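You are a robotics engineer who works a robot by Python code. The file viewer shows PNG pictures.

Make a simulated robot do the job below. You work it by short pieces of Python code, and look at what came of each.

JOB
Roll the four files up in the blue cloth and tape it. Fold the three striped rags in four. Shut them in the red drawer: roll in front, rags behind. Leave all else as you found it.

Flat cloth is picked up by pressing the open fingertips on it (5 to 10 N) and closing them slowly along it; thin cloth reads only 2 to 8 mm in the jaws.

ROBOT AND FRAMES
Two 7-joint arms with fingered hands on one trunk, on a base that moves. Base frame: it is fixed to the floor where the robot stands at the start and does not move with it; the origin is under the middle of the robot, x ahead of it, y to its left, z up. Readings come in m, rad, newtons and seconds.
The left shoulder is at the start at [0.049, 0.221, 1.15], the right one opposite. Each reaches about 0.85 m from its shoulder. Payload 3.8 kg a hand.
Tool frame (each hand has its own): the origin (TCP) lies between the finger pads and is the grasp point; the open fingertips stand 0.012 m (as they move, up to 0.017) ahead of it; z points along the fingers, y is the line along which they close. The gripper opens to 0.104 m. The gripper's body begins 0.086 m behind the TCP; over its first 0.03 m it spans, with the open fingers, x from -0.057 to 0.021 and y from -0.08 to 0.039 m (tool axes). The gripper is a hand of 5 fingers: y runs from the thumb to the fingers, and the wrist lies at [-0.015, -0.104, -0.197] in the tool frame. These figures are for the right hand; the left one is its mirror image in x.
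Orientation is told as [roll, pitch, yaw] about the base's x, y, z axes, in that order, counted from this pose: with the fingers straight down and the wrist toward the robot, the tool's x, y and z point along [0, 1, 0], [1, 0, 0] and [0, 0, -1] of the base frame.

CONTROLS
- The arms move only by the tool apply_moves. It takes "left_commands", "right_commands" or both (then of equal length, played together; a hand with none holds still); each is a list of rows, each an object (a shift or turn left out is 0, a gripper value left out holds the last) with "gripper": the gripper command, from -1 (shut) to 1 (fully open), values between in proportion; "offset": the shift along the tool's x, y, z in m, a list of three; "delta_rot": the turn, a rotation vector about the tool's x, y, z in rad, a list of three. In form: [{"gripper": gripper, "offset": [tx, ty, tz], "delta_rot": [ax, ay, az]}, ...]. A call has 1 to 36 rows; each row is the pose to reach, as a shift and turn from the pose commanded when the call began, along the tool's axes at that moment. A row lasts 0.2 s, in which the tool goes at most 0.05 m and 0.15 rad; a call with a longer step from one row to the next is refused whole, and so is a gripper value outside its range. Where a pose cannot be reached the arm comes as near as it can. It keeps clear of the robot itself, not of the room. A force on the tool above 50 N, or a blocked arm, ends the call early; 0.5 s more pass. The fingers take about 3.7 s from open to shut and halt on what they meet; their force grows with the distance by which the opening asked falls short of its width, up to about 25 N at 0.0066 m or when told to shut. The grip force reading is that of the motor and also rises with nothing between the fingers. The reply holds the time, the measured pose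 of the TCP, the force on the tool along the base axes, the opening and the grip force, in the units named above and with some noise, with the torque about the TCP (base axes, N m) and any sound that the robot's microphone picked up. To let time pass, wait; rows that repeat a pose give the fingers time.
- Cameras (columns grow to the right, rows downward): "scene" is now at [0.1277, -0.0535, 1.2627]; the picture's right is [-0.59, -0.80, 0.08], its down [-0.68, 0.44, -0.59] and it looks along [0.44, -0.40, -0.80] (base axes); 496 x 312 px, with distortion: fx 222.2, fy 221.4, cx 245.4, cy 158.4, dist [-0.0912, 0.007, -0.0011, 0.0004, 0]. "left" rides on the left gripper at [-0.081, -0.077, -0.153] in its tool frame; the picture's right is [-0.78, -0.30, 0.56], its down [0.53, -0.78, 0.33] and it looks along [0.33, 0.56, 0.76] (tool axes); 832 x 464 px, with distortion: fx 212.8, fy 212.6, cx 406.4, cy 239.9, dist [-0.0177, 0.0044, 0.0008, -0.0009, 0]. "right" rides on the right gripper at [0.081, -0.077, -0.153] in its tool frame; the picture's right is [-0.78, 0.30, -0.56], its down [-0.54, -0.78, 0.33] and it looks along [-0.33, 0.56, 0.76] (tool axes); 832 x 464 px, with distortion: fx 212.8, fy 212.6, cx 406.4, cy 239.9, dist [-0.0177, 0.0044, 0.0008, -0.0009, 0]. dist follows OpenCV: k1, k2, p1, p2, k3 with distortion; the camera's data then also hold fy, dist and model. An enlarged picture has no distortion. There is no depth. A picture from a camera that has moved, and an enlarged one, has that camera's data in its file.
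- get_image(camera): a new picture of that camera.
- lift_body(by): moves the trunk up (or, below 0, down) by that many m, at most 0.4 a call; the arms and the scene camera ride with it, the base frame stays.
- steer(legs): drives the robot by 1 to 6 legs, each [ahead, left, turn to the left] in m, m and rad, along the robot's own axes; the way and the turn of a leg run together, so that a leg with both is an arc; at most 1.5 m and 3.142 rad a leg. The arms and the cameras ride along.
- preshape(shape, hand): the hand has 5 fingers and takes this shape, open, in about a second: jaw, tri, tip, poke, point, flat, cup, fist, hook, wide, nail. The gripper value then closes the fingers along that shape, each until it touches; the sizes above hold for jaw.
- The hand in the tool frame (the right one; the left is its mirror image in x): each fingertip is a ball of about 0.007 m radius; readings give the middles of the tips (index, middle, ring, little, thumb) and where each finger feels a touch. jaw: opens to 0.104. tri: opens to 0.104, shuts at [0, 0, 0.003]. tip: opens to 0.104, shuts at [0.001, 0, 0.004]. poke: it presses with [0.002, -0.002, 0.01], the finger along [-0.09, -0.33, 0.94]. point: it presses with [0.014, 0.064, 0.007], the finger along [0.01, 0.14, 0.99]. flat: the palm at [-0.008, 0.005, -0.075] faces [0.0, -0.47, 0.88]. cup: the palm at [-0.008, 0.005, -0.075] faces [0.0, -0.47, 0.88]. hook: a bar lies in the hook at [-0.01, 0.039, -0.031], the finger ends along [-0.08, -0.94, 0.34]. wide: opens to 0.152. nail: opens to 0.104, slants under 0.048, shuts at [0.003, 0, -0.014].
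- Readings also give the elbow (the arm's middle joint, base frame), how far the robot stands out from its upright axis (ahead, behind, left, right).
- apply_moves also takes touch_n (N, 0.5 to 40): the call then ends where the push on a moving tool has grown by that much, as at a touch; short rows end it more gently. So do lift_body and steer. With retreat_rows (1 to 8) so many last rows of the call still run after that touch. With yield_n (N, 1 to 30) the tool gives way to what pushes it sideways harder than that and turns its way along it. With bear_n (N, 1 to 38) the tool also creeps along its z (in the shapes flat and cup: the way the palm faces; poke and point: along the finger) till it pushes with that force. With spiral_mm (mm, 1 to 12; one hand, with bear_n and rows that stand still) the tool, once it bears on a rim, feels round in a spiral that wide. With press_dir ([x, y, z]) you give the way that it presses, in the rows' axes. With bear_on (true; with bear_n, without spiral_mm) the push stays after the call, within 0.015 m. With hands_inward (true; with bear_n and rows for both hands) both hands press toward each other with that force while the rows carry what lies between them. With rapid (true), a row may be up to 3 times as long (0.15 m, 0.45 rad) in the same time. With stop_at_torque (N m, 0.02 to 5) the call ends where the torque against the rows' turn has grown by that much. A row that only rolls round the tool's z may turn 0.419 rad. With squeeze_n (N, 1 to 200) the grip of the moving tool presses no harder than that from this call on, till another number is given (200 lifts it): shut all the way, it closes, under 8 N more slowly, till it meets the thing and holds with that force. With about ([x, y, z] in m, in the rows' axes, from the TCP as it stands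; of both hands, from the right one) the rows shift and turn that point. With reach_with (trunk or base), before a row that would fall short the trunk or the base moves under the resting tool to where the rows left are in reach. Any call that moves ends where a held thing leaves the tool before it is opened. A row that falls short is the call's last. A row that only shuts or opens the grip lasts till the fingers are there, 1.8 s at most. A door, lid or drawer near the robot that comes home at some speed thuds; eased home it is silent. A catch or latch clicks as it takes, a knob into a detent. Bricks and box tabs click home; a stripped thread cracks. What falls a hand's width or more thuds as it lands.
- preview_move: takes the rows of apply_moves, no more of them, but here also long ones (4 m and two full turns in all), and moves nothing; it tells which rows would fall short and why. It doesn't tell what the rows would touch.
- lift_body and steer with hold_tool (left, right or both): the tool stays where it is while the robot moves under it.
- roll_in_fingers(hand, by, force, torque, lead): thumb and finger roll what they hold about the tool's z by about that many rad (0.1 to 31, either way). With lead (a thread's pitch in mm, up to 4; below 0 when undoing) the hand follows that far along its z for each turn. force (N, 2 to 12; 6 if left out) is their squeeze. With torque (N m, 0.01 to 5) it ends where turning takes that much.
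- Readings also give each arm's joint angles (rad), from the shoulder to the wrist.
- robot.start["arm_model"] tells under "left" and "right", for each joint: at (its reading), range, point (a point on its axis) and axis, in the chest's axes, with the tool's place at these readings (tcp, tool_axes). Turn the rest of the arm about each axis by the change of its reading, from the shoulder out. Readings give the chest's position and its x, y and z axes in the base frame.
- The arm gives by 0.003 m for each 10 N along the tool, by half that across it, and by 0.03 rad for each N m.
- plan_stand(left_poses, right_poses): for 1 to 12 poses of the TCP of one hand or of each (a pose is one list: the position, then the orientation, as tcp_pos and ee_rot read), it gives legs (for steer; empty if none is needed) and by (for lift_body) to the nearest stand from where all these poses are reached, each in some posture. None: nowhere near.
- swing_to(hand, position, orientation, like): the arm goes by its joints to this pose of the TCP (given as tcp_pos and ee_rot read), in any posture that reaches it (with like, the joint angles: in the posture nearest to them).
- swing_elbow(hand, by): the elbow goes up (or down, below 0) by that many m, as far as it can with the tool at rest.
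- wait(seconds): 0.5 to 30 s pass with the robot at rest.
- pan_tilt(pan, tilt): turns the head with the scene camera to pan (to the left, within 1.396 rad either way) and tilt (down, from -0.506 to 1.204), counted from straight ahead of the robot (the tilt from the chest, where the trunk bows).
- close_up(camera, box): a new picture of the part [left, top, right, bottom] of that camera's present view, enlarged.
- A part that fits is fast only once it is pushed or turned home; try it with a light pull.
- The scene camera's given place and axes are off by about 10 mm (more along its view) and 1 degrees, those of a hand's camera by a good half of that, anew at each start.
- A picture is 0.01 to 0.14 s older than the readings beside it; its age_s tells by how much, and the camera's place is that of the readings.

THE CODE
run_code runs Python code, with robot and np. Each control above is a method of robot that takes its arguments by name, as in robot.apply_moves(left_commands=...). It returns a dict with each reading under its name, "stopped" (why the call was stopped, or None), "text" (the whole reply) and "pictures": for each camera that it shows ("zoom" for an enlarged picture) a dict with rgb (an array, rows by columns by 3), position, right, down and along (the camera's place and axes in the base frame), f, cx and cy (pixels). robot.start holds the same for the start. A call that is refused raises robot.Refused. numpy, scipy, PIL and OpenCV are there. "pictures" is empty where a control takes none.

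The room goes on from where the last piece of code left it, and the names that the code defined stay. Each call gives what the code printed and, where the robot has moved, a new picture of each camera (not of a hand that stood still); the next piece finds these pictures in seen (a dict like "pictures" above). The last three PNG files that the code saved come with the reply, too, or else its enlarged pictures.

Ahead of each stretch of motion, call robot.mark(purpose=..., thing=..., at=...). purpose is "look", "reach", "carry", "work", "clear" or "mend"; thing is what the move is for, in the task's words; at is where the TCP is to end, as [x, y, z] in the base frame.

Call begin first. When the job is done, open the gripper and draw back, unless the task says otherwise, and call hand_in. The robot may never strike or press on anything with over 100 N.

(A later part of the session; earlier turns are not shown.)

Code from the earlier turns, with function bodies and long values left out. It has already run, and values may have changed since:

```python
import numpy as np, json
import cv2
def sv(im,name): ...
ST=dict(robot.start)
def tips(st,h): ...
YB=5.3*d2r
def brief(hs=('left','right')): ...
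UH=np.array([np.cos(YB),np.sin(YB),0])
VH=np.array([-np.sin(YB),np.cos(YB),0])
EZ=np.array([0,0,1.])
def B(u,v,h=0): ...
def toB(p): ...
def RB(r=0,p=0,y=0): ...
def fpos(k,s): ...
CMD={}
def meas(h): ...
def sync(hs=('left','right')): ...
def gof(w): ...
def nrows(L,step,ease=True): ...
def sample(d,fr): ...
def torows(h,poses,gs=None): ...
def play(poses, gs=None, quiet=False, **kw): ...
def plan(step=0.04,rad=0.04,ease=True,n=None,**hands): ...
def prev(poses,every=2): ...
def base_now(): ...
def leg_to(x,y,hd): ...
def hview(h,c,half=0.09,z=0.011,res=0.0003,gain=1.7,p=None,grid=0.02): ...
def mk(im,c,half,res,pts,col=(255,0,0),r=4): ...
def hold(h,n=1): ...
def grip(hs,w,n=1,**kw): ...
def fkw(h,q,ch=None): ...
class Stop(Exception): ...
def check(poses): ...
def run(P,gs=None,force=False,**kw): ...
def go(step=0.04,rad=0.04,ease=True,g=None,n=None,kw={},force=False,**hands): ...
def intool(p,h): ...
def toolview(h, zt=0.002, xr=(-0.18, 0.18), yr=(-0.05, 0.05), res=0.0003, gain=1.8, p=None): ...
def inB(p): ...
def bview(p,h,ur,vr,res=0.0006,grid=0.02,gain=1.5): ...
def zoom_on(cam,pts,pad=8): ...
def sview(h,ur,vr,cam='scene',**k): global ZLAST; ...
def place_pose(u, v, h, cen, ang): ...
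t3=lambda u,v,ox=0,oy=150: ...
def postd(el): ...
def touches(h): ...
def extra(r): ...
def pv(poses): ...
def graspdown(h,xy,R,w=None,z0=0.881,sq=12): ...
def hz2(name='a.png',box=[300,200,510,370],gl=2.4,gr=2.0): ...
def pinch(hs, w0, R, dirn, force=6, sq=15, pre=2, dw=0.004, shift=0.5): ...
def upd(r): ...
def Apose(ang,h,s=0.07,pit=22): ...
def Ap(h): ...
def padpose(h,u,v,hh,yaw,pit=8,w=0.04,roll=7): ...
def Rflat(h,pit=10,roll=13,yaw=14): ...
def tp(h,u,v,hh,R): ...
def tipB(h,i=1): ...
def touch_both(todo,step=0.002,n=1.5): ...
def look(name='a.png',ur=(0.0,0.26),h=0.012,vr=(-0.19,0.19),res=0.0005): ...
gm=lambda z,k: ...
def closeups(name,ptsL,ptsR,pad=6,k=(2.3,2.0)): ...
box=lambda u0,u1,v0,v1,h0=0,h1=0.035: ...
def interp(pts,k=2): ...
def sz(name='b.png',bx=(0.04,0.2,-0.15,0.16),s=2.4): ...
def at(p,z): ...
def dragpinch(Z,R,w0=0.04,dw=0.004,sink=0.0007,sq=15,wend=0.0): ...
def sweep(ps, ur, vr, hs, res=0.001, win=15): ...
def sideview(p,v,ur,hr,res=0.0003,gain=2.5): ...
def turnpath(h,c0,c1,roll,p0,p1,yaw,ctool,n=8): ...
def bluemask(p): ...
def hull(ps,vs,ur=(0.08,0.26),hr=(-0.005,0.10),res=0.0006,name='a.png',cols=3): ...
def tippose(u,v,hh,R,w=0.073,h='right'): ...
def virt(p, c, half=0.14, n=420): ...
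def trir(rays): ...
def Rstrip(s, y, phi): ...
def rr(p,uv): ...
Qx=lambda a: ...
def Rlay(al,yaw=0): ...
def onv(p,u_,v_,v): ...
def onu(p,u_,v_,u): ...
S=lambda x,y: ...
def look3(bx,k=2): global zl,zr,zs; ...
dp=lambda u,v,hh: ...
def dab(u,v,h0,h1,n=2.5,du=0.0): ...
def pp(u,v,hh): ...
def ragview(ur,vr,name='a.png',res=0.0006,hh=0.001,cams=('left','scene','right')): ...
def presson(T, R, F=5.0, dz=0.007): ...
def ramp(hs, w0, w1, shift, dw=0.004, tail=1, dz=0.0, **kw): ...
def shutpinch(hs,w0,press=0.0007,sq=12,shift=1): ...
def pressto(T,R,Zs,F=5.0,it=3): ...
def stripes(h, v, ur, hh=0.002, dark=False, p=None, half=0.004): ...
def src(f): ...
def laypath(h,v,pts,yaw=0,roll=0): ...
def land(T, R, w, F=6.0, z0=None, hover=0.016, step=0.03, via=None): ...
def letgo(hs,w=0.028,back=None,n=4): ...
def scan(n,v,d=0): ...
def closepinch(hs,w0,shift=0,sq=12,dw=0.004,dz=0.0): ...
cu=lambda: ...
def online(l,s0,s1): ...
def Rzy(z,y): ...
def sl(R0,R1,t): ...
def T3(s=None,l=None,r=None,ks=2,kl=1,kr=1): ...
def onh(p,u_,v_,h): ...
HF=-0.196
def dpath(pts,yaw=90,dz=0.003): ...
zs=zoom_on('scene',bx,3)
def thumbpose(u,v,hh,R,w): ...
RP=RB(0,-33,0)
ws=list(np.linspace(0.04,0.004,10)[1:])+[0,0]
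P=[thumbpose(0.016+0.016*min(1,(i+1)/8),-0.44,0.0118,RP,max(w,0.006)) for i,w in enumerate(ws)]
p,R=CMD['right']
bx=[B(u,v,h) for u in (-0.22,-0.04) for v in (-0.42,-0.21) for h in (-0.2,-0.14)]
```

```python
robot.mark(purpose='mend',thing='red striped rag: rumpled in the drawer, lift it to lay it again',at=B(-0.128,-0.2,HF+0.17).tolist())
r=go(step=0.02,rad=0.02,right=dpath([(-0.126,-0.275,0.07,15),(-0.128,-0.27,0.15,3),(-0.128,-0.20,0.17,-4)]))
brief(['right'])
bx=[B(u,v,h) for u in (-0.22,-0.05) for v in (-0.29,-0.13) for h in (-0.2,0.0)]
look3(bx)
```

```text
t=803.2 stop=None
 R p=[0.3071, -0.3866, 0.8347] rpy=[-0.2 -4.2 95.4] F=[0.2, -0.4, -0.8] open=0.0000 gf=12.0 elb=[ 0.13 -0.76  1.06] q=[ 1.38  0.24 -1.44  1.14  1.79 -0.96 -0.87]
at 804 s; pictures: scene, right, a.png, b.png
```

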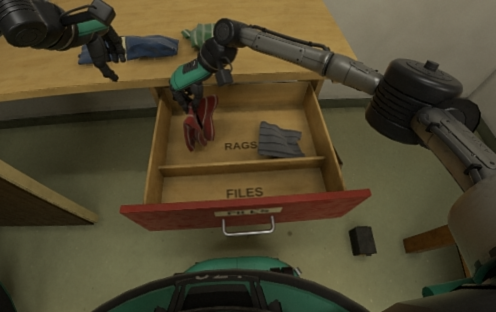

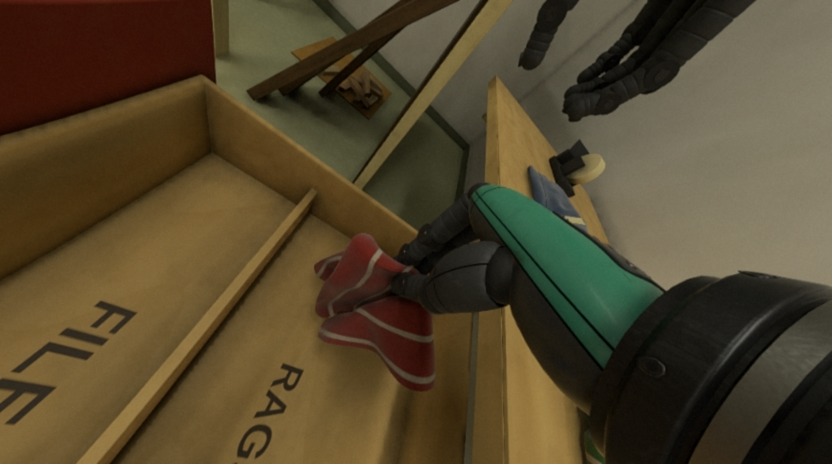

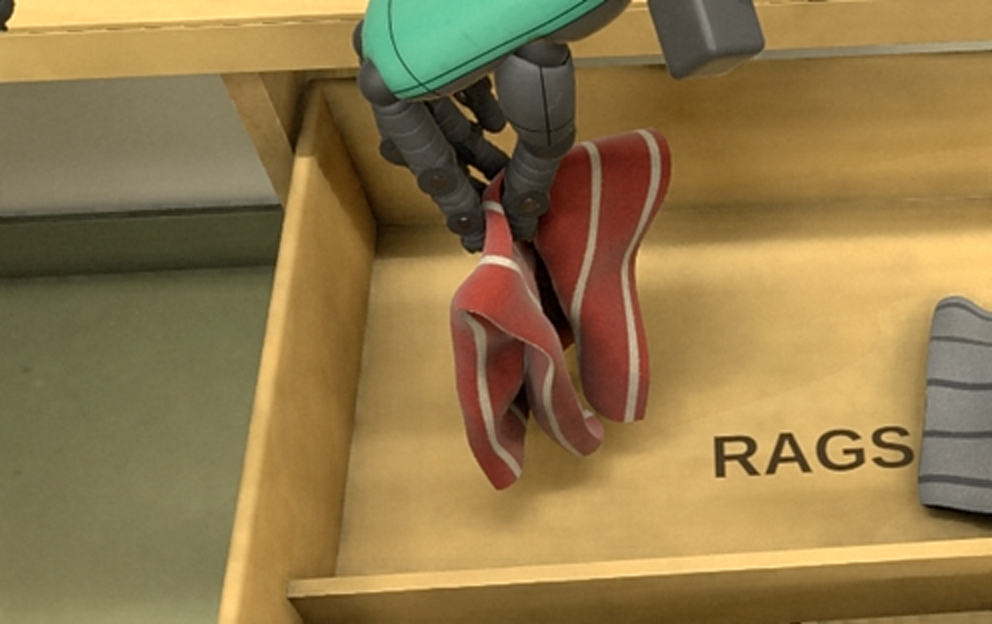

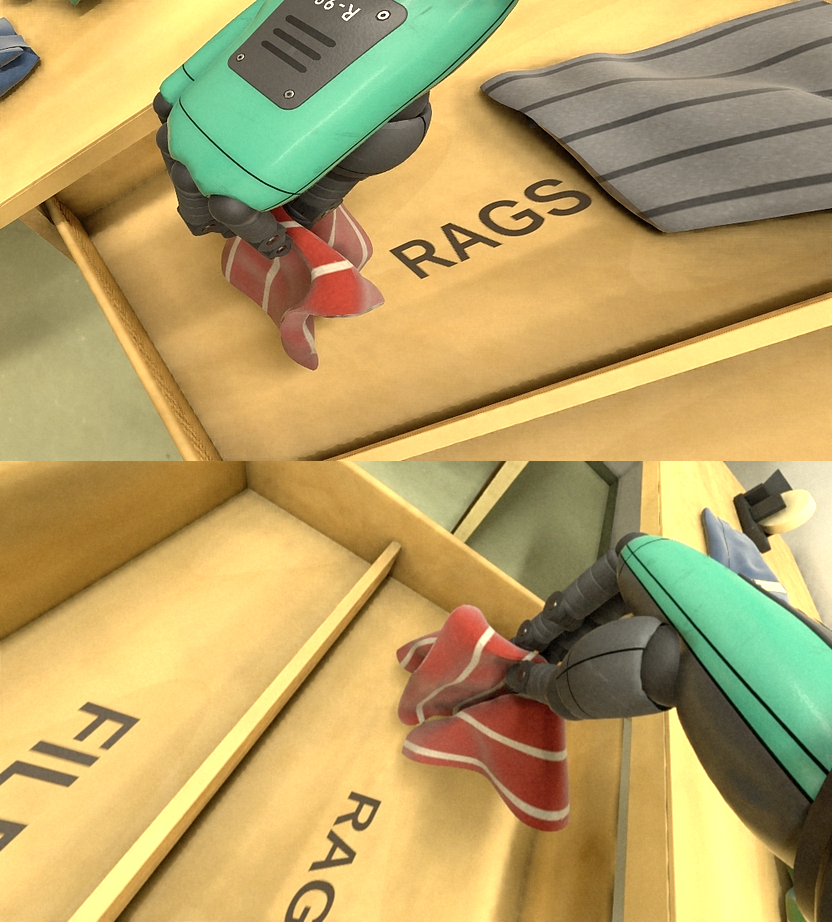

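```python
for n,s,r_ in (('far crest end',(660,133),(552,366)),('wing corner',(646,420),(404,292)),('wing stripe2 bottom',(580,340),None),('near-half fold bottom',(597,452),(400,252)),('far-half fold bottom',(500,488),(398,196)),('near crest end',(458,305),(470,144))):
    if r_: print(n,T3(s,None,r_))
print(toB(meas('right')[0]))
bx=[B(u,v,h) for u in (-0.19,-0.07) for v in (-0.27,-0.16) for h in (-0.17,-0.02)]
zl=zoom_on('left',bx,1);zr=zoom_on('right',bx,1)
sv(cv2.resize(gm(zl,2.6),None,fx=1.5,fy=1.5,interpolation=cv2.INTER_CUBIC),'a.png');sv(cv2.resize(gm(zr,2.6),None,fx=1.5,fy=1.5,interpolation=cv2.INTER_CUBIC),'b.png')
```

```text
far crest end (array([-0.0922, -0.2693, -0.0188]), [0.0003, 0.0003])
wing corner (array([-0.1343, -0.2454, -0.1708]), [0.0016, 0.0016])
near-half fold bottom (array([-0.1538, -0.2206, -0.1678]), [0.0027, 0.0027])
far-half fold bottom (array([-0.1797, -0.1793, -0.1578]), [0.0002, 0.0002])
near crest end (array([-0.1734, -0.1862, -0.0266]), [0.0022, 0.0022])
[-0.1273 -0.1991 -0.0233]
at 804 s; pictures: a.png, b.png
```

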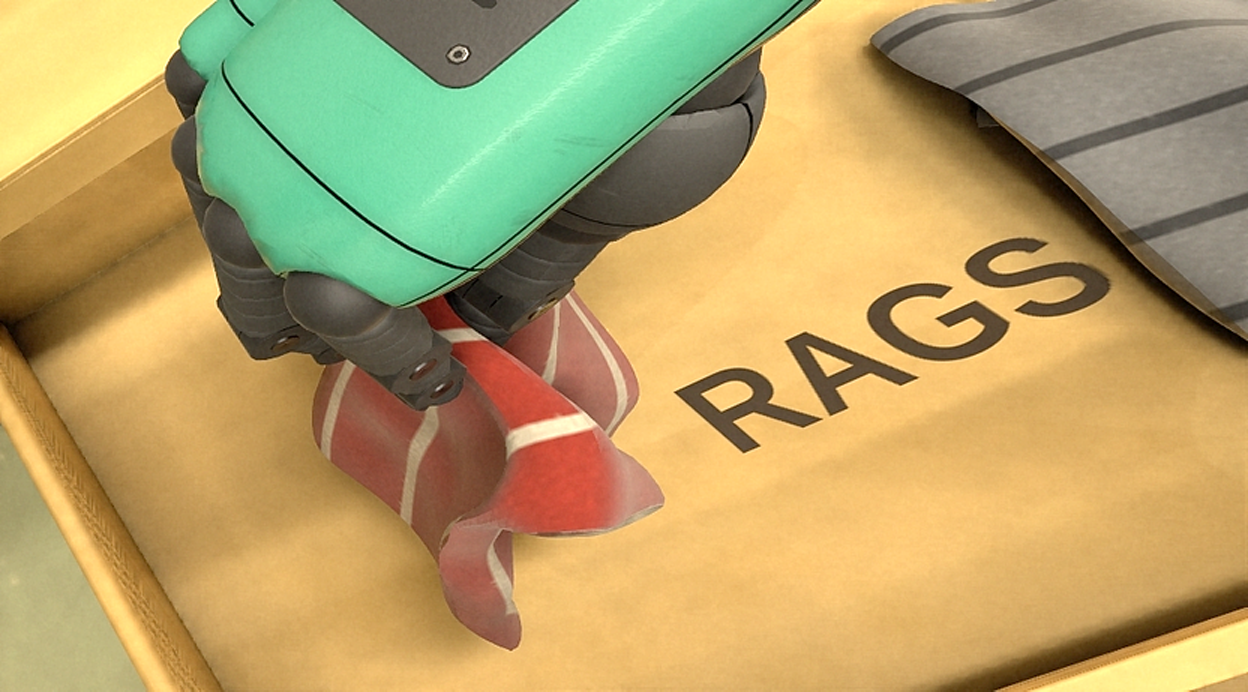

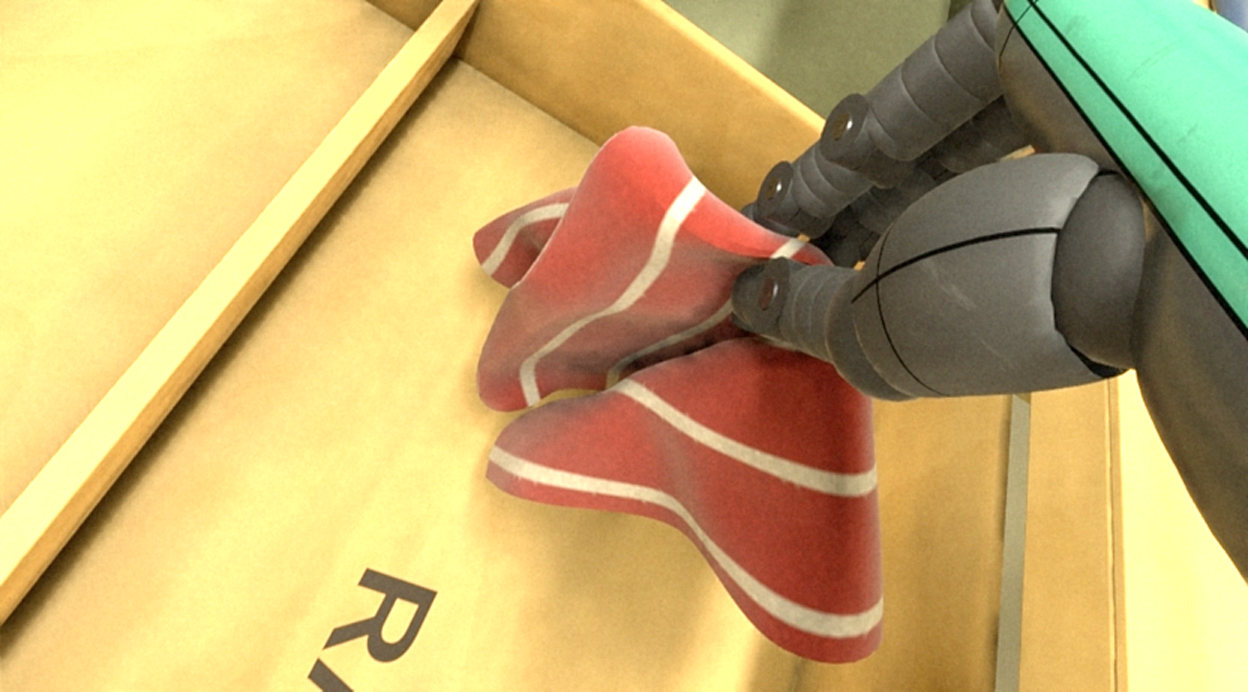

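```python
tg=B(-0.664,-0.21,0)
r=upd(robot.steer(legs=[leg_to(tg[0],tg[1],YB)],hold_tool='right'));extra(r);sync();print(toB(np.r_[base_now()[:2],0]),base_now(),toB(meas('right')[0]))
robot.mark(purpose='mend',thing='red striped rag: lay it in the rear of the drawer again',at=B(-0.126,-0.175,HF+0.026).tolist())
r=go(step=0.018,rad=0.02,right=dpath([(-0.128,-0.33,0.175,0),(-0.13,-0.33,0.145,2),(-0.128,-0.29,0.108,8),(-0.128,-0.235,0.066,16),(-0.128,-0.175,0.024,26)],yaw=102))
brief(['right'])
bx=[B(u,v,h) for u in (-0.22,-0.04) for v in (-0.35,-0.13) for h in (-0.2,-0.14)]
look3(bx)
```

```text
[-0.6664 -0.2041 -0.858 ] [-0.2292 -0.4414  0.096 ] [-0.1269 -0.1987 -0.0224]
t=813.0 stop=None
 R p=[0.3028, -0.3621, 0.6884] rpy=[  0.2  26.1 107.4] F=[0.1, -0.2, -0.6] open=0.0000 gf=11.9 elb=[ 0.1  -0.59  1.03] q=[ 1.31 -0.03 -1.67  0.74  1.51 -1.11 -1.01]
at 813 s; pictures: scene, right, left, a.png, b.png
```

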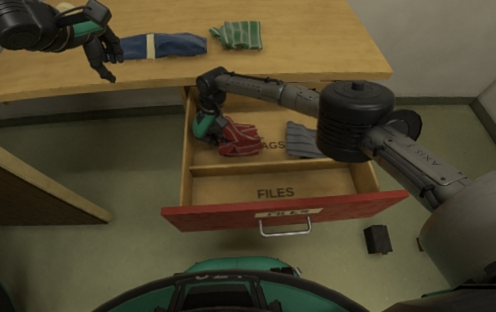

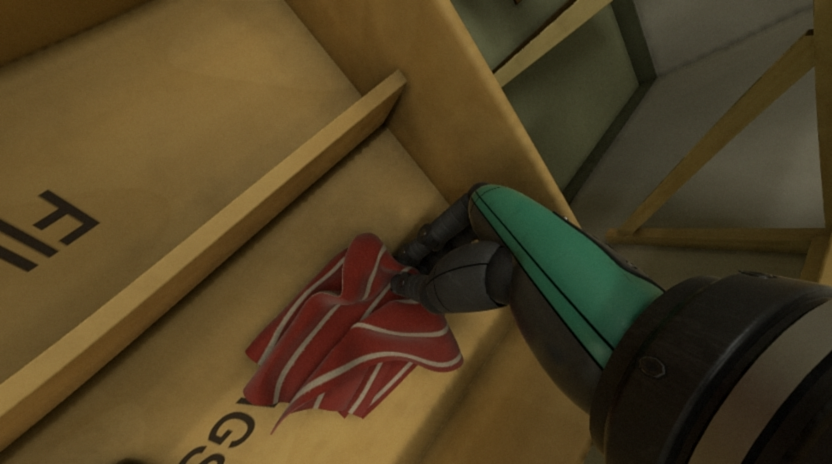

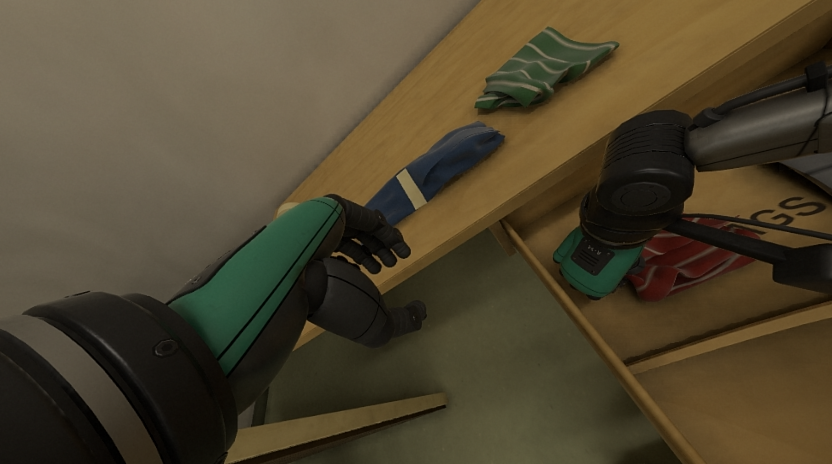

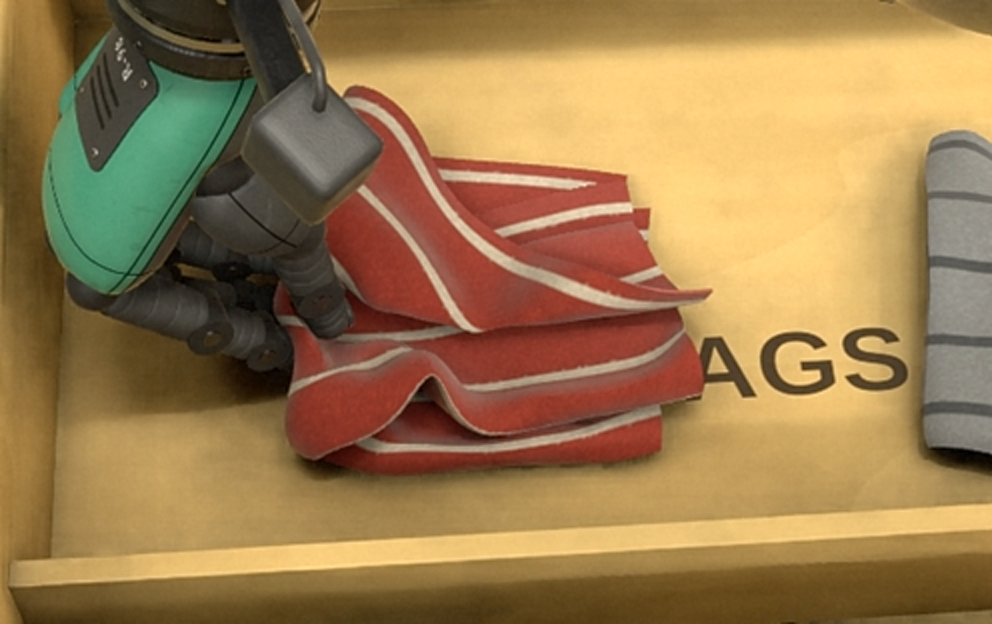

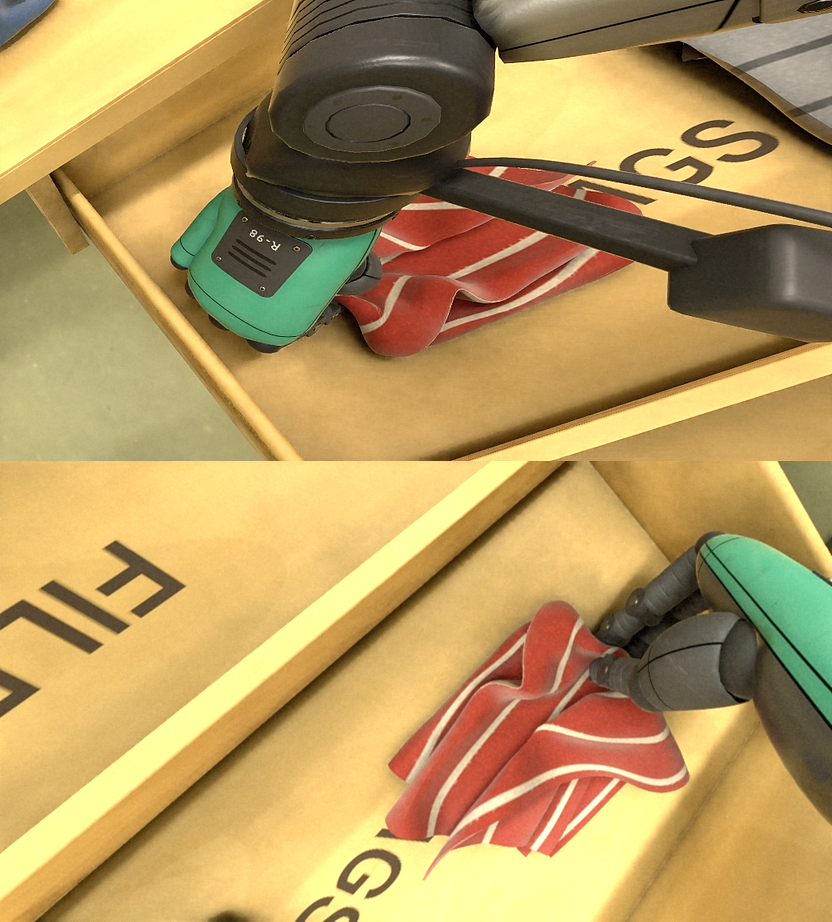

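```python
robot.mark(purpose='clear',thing='red striped rag: let go in the drawer',at=B(-0.128,-0.2,HF+0.12).tolist())
p,R=CMD['right']
r=run({'right':[(p+EZ*0.001,R)]*3+[(p+EZ*(0.001+0.002*k)+VH*0.004*k,RB(0,26-k,102)) for k in range(1,5)]},{'right':[gof(0.02)]*7})
p,R=CMD['right']
r=go(step=0.025,rad=0.02,right=[(p+EZ*0.04+VH*0.005,RB(0,14,100)),(B(-0.13,-0.19,HF+0.13),RB(0,4,70)),(B(-0.135,-0.24,HF+0.13),RB(0,0,30))],g={'right':0.012})
brief(['right'])
def dview(bx,ur,vr):
    global zs,zl,zr
    zs=zoom_on('scene',bx,3);zl=zoom_on('left',bx,3);zr=zoom_on('right',bx,3)
    sv(cv2.resize(gm(zs,2.2),None,fx=2,fy=2,interpolation=cv2.INTER_CUBIC),'a.png');sv(np.vstack([gm(zl,2.6),gm(zr,2.6)]),'b.png')
    sv(np.hstack([bview(z,HF+0.012,ur,vr,res=0.00045,gain=2.2) for z in (zl,zs,zr)]),'c.png')
dview([B(u,v,h) for u in (-0.22,-0.04) for v in (-0.35,-0.13) for h in (-0.2,-0.15)],(-0.23,-0.02),(-0.35,-0.12))
```

```text
t=819.9 stop=None
 R p=[0.3025, -0.4276, 0.7917] rpy=[ 0.2  0.2 35.6] F=[0.2, 0.0, -0.5] open=0.0129 gf=0.1 elb=[ 0.08 -0.8   1.04] q=[ 1.25  0.68 -1.48  1.79  0.74 -0.93  0.76]
at 820 s; pictures: scene, right, a.png, b.png, c.png
```

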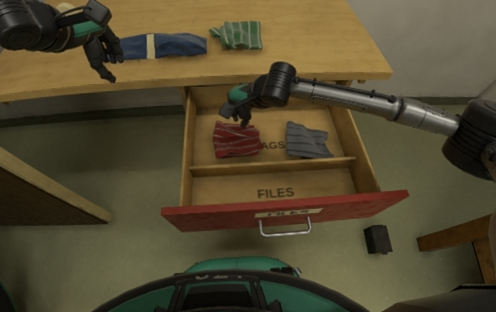

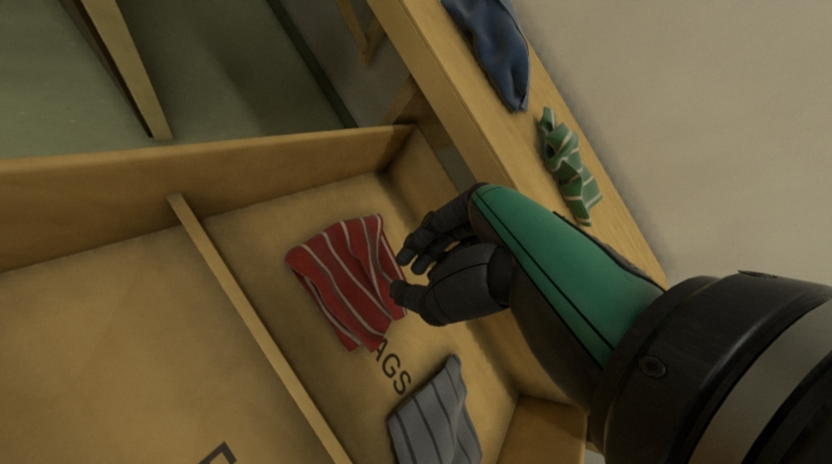

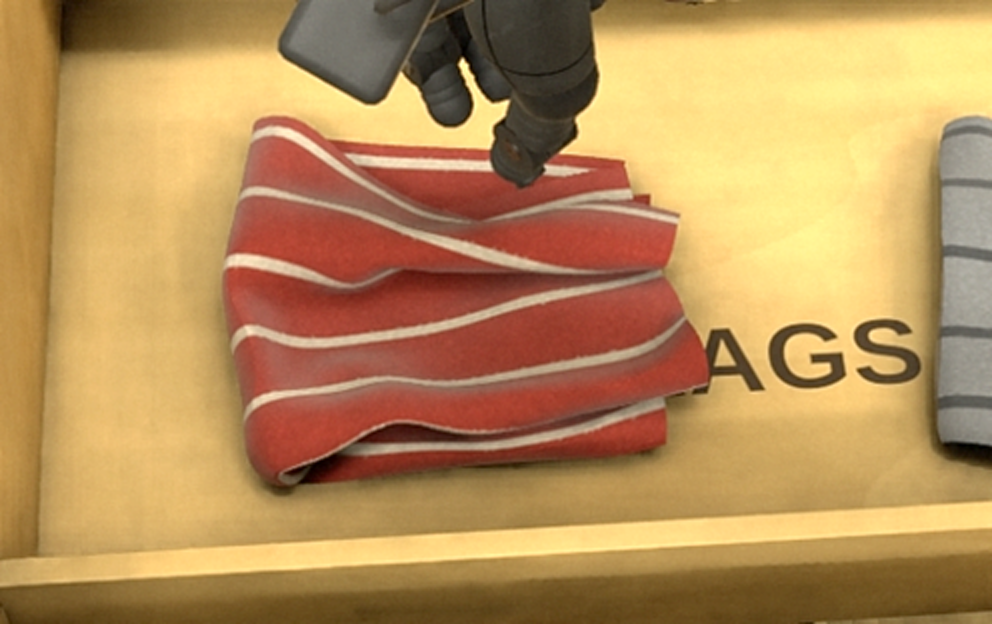

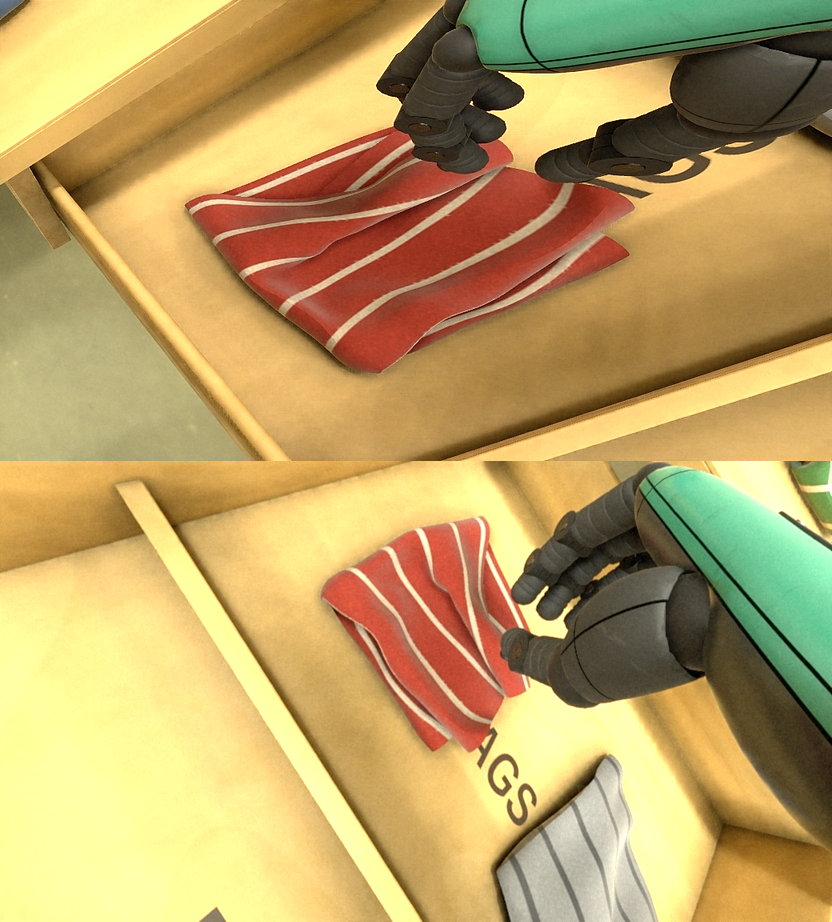

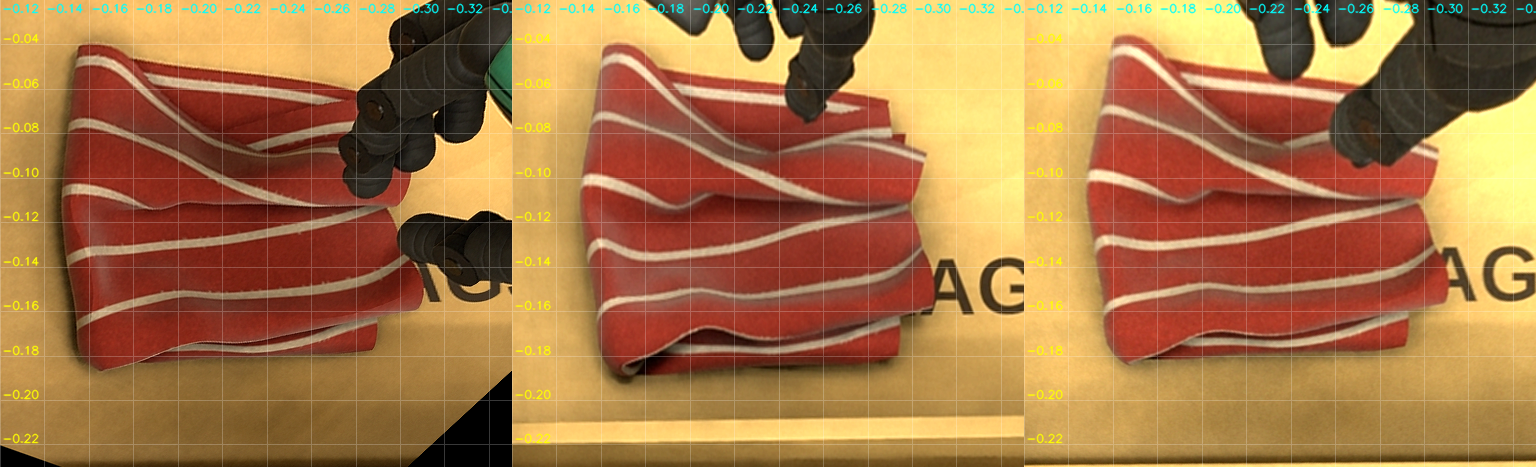

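```python
robot.mark(purpose='mend',thing='red striped rag: smooth out the pleat',at=B(-0.11,-0.272,HF+0.018).tolist())
RS=RB(2,-2,0)
r=go(step=0.025,rad=0.02,right=[(B(-0.1245,-0.272,HF+0.07),RS),(B(-0.1245,-0.272,HF+0.038),RS)],g={'right':0.038})
f0=ST['right_contact_force'][2]
r=touch_both({'right':(B(-0.1245,-0.272,HF+0.008),RS)},step=0.004,n=2.5);brief(['right']);print(toB(meas('right')[0])[2]-HF)
r=ramp(['right'],0.038,0.068,1,dw=0.005,tail=2)
dview([B(u,v,h) for u in (-0.22,-0.04) for v in (-0.35,-0.13) for h in (-0.2,-0.15)],(-0.23,-0.02),(-0.35,-0.12))
```

```text
> stopped in row 7 (right hand): the force on the tool changed by as much as was asked; the commanded pose now lies on the row's line, as far along as the tool got
t=824.1 stop=stopped in row 7 (right hand): the force on the tool changed by as much as was asked; the commanded pose now lies on the row's line, as far along as the tool got
 R p=[0.3154, -0.4581, 0.6807] rpy=[ 2.  -2.1  5.4] F=[0.4, -0.2, 0.5] open=0.0376 gf=0.1 elb=[ 0.05 -0.77  0.98] q=[ 0.99  0.57 -1.46  1.59  0.26 -1.02  1.37]
0.018699999999999994
  > left_mean force: [-0.27, -0.1, 0.71]
  > right_mean force: [-0.03, -0.3, -0.43]
t=826.3 stop=None
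 R p=[0.3302, -0.4569, 0.6808] rpy=[ 2.1 -2.   5.4] F=[-0.1, -0.2, -0.4] open=0.0673 gf=0.2 elb=[ 0.06 -0.76  0.98] q=[ 1.    0.54 -1.45  1.53  0.28 -1.    1.34]
None [[-0.0694, -0.2652, -0.1796], [-0.0702, -0.2823, -0.1792], [-0.1522, -0.2715, -0.1821]]
at 826 s; pictures: scene, right, a.png, b.png, c.png
```

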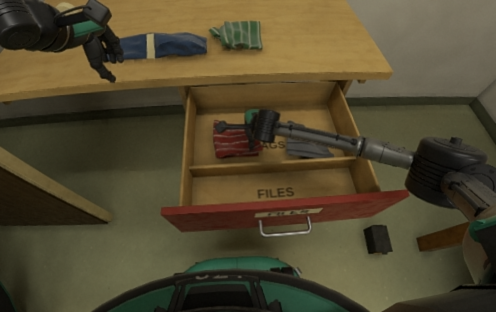

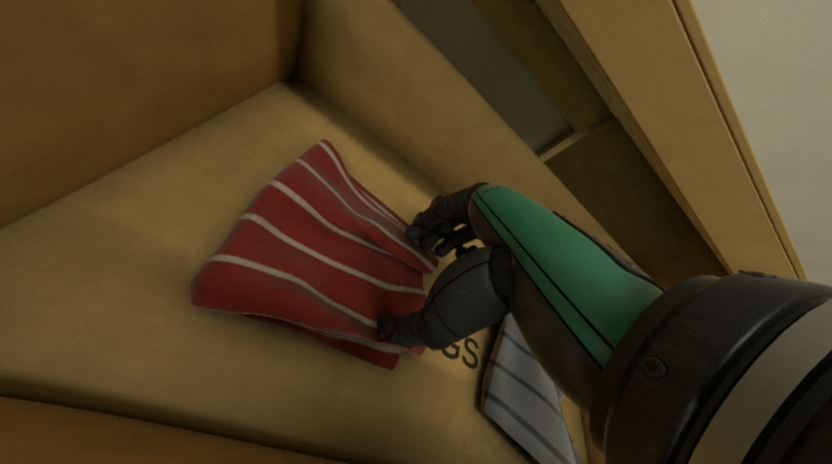

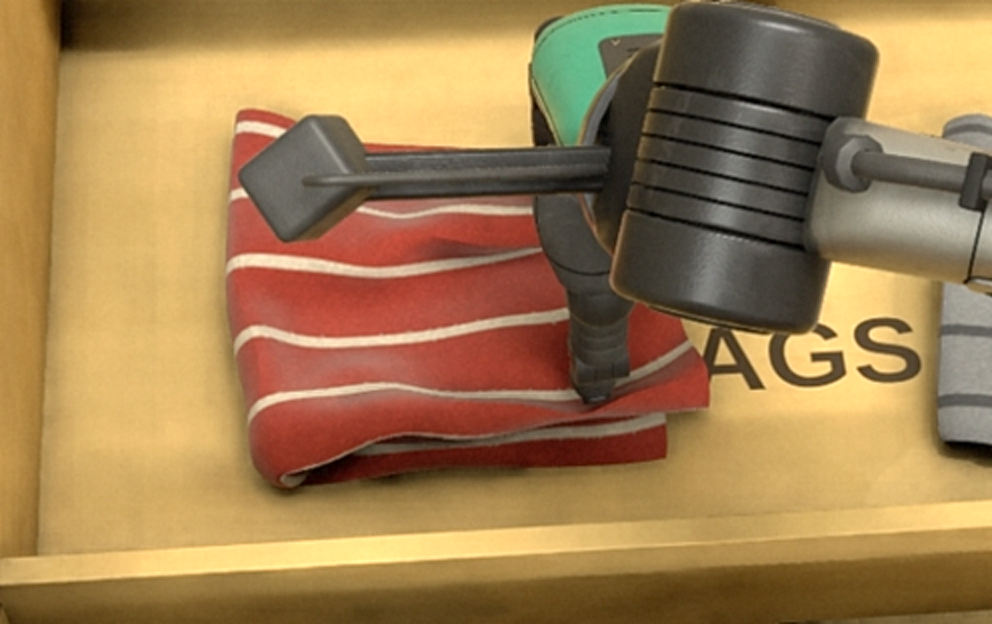

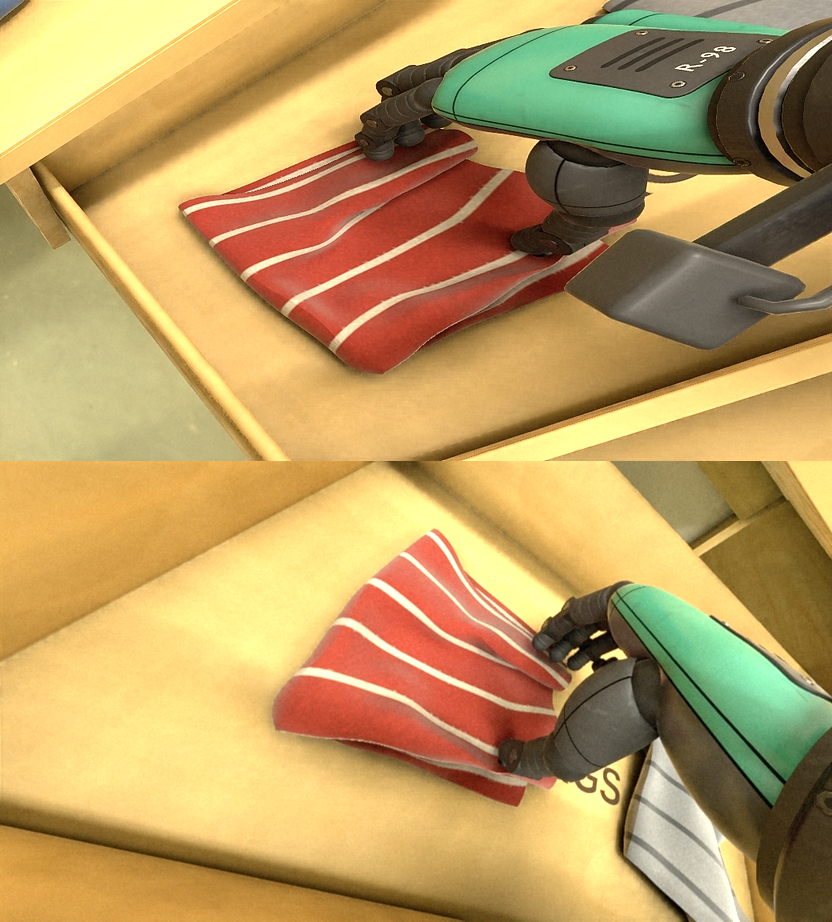

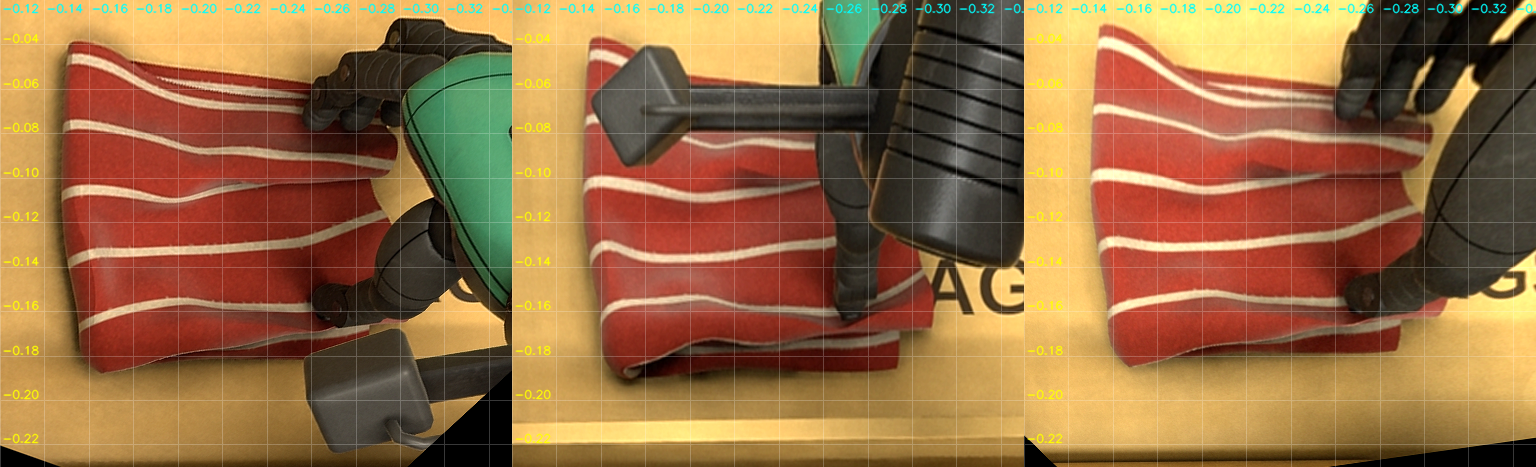

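```python
robot.mark(purpose='carry',thing='red striped rag: slide it to the left end of the rear part',at=B(-0.112,-0.137,HF+0.018).tolist())
p,R=CMD['right']
r=go(step=0.02,rad=0.012,right=[(p+EZ*0.025,R),(B(-0.112,-0.188,HF+0.044),R),(B(-0.112,-0.188,HF+0.028),R)],g={'right':0.06})
r=touch_both({'right':(B(-0.112,-0.188,HF+0.008),R)},step=0.004,n=3.5);p,R=CMD['right'];print(toB(p)[2]-HF,ST['right_contact_force'])
r=go(step=0.01,right=[(p-EZ*0.001+VH*0.002,R),(p-EZ*0.001+VH*0.052,R)],rad=0);brief(['right'])
robot.mark(purpose='reach',thing='green striped rag (folded)',at=B(0.03,-0.245,0.07).tolist())
p,R=CMD['right']
r=go(step=0.035,rad=0.025,right=[(p+EZ*0.04,R),(B(-0.125,-0.18,-0.03),RB(0,-8,0)),(B(-0.085,-0.22,0.06),RB(0,-25,0)),(B(0.01,-0.243,0.065),RB(0,-33,0))],g={'right':0.04})
brief(['right'])
bx=[B(u,v,h) for u in (0.04,0.23) for v in (-0.33,-0.13) for h in (0,0.04)]
zs=zoom_on('scene',bx,3);zr=zoom_on('right',bx,3);zl=zoom_on('left',bx,3)
sv(np.vstack([gm(zl,2.4),gm(zr,2.2)]),'b.png');sv(np.hstack([bview(z,0.012,(0.02,0.25),(-0.34,-0.12),res=0.0005,gain=2.0) for z in (zl,zs,zr)]),'c.png')
```

```text
> stopped in row 6 (right hand): the force on the tool changed by as much as was asked; the commanded pose now lies on the row's line, as far along as the tool got
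0.01469999999999999 [0.2, 0.0, 0.6]
t=831.8 stop=None
 R p=[0.3158, -0.3226, 0.6765] rpy=[ 2.  -1.8  5.5] F=[-0.6, -0.6, 1.6] open=0.0551 gf=6.8 elb=[ 0.07 -0.64  0.96] q=[ 1.    0.13 -1.45  1.22  0.22 -1.09  1.37]
t=835.7 stop=None
 R p=[0.4479, -0.4172, 0.9237] rpy=[  0.1 -32.9   5.4] F=[-0.5, 0.0, -0.6] open=0.0393 gf=0.0 elb=[ 0.1  -0.75  1.04] q=[ 1.26  0.5  -1.35  1.64  0.   -1.13  1.38]
at 836 s; pictures: scene, right, b.png, c.png
```

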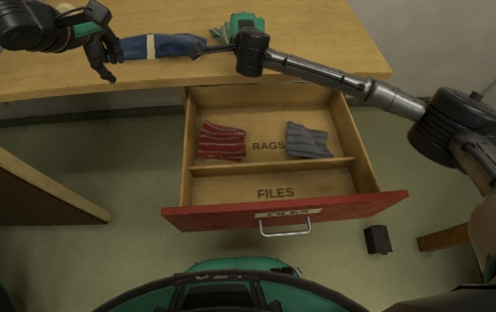

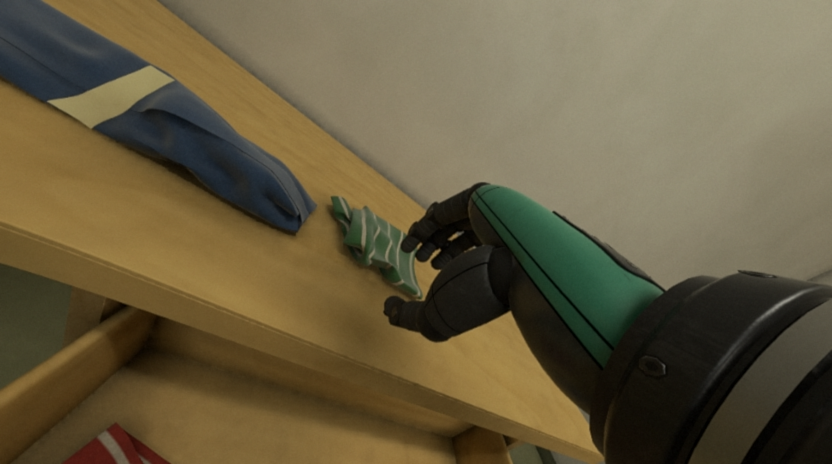

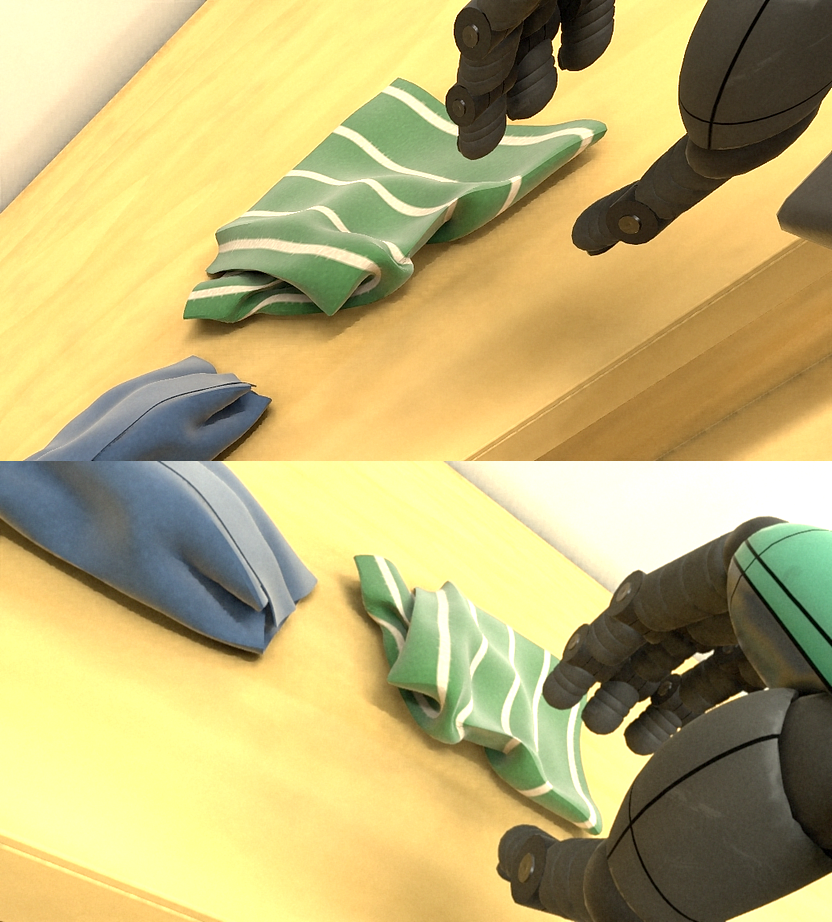

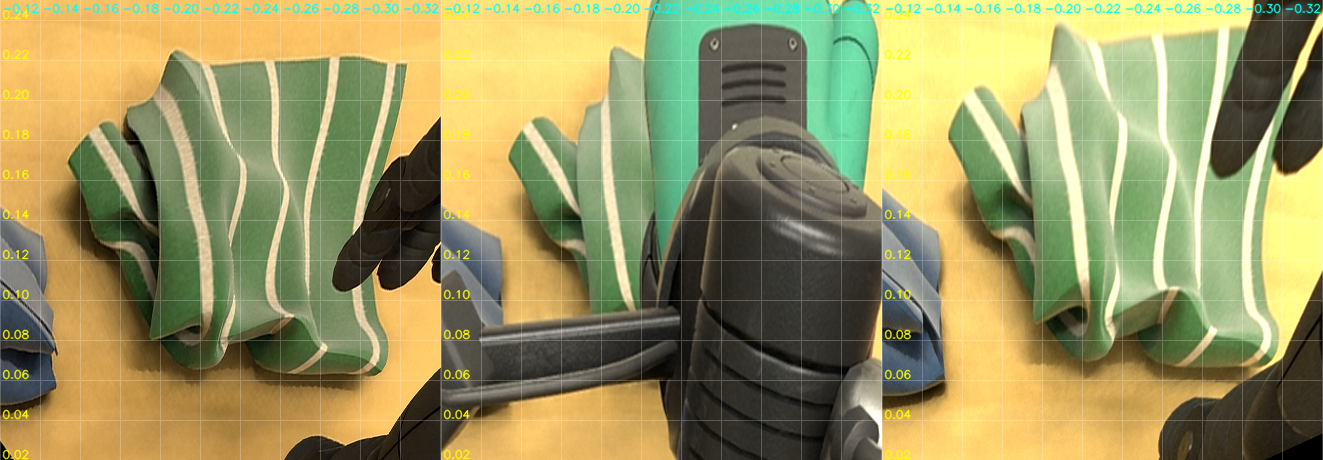

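```python
RP=RB(0,-36,0)
r=go(step=0.02,rad=0.012,right=[thumbpose(0.045,-0.238,0.02,RP,0.044),thumbpose(0.06,-0.238,0.012,RP,0.044),thumbpose(0.08,-0.238,0.0116,RP,0.044)],g={'right':0.044})
brief(['right'])
robot.mark(purpose='carry',thing='green striped rag (folded): to the rear of the drawer',at=B(-0.128,-0.26,HF+0.025).tolist())
ws=list(np.linspace(0.044,0.004,11)[1:])+[0,0]
P=[thumbpose(0.08+0.018*min(1,(i+1)/8),-0.238,0.012,RP,max(w,0.007)) for i,w in enumerate(ws)]
r=run({'right':P},{'right':[gof(w) for w in ws]},squeeze_n=6);brief(['right'])
print(np.round((tips(ST,'right')[[0,1,4]]-np.array(ST['right_tcp_pos']))@meas('right')[1],4).tolist())
p,R=CMD['right']
r=go(step=0.01,right=[(p+EZ*0.045+UH*0.008,RB(0,-30,0))]);brief(['right'])
bx=[B(u,v,h) for u in (0.05,0.23) for v in (-0.33,-0.14) for h in (0,0.08)]
look3(bx)
```

```text
t=837.5 stop=None
 R p=[0.5404, -0.404, 0.8882] rpy=[  0.1 -35.8   5.3] F=[-0.5, 0.2, -0.6] open=0.0433 gf=0.1 elb=[ 0.11 -0.68  1.04] q=[ 1.28  0.26 -1.36  1.1  -0.11 -0.82  1.44]
  > left_mean force: [-0.34, -0.01, 0.65]
  > right_mean force: [-0.33, 0.01, -0.09]
t=840.5 stop=None
 R p=[0.5433, -0.4027, 0.8781] rpy=[  0.1 -35.9   5.3] F=[-0.3, 0.1, 0.0] open=0.0068 gf=5.6 elb=[ 0.11 -0.67  1.03] q=[ 1.27  0.24 -1.36  1.06 -0.13 -0.79  1.46]
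[[0.006, 0.0095, 0.0031], [-0.0111, 0.0096, 0.0026], [0.001, -0.0063, 0.0008]]
t=842.7 stop=None
 R p=[0.5507, -0.4017, 0.9228] rpy=[ -0.1 -30.2   5.4] F=[-0.3, 0.0, -0.7] open=0.0026 gf=6.1 elb=[ 0.12 -0.67  1.06] q=[ 1.37  0.23 -1.31  1.05  0.14 -0.84  1.22]
at 843 s; pictures: scene, right, a.png, b.png
```

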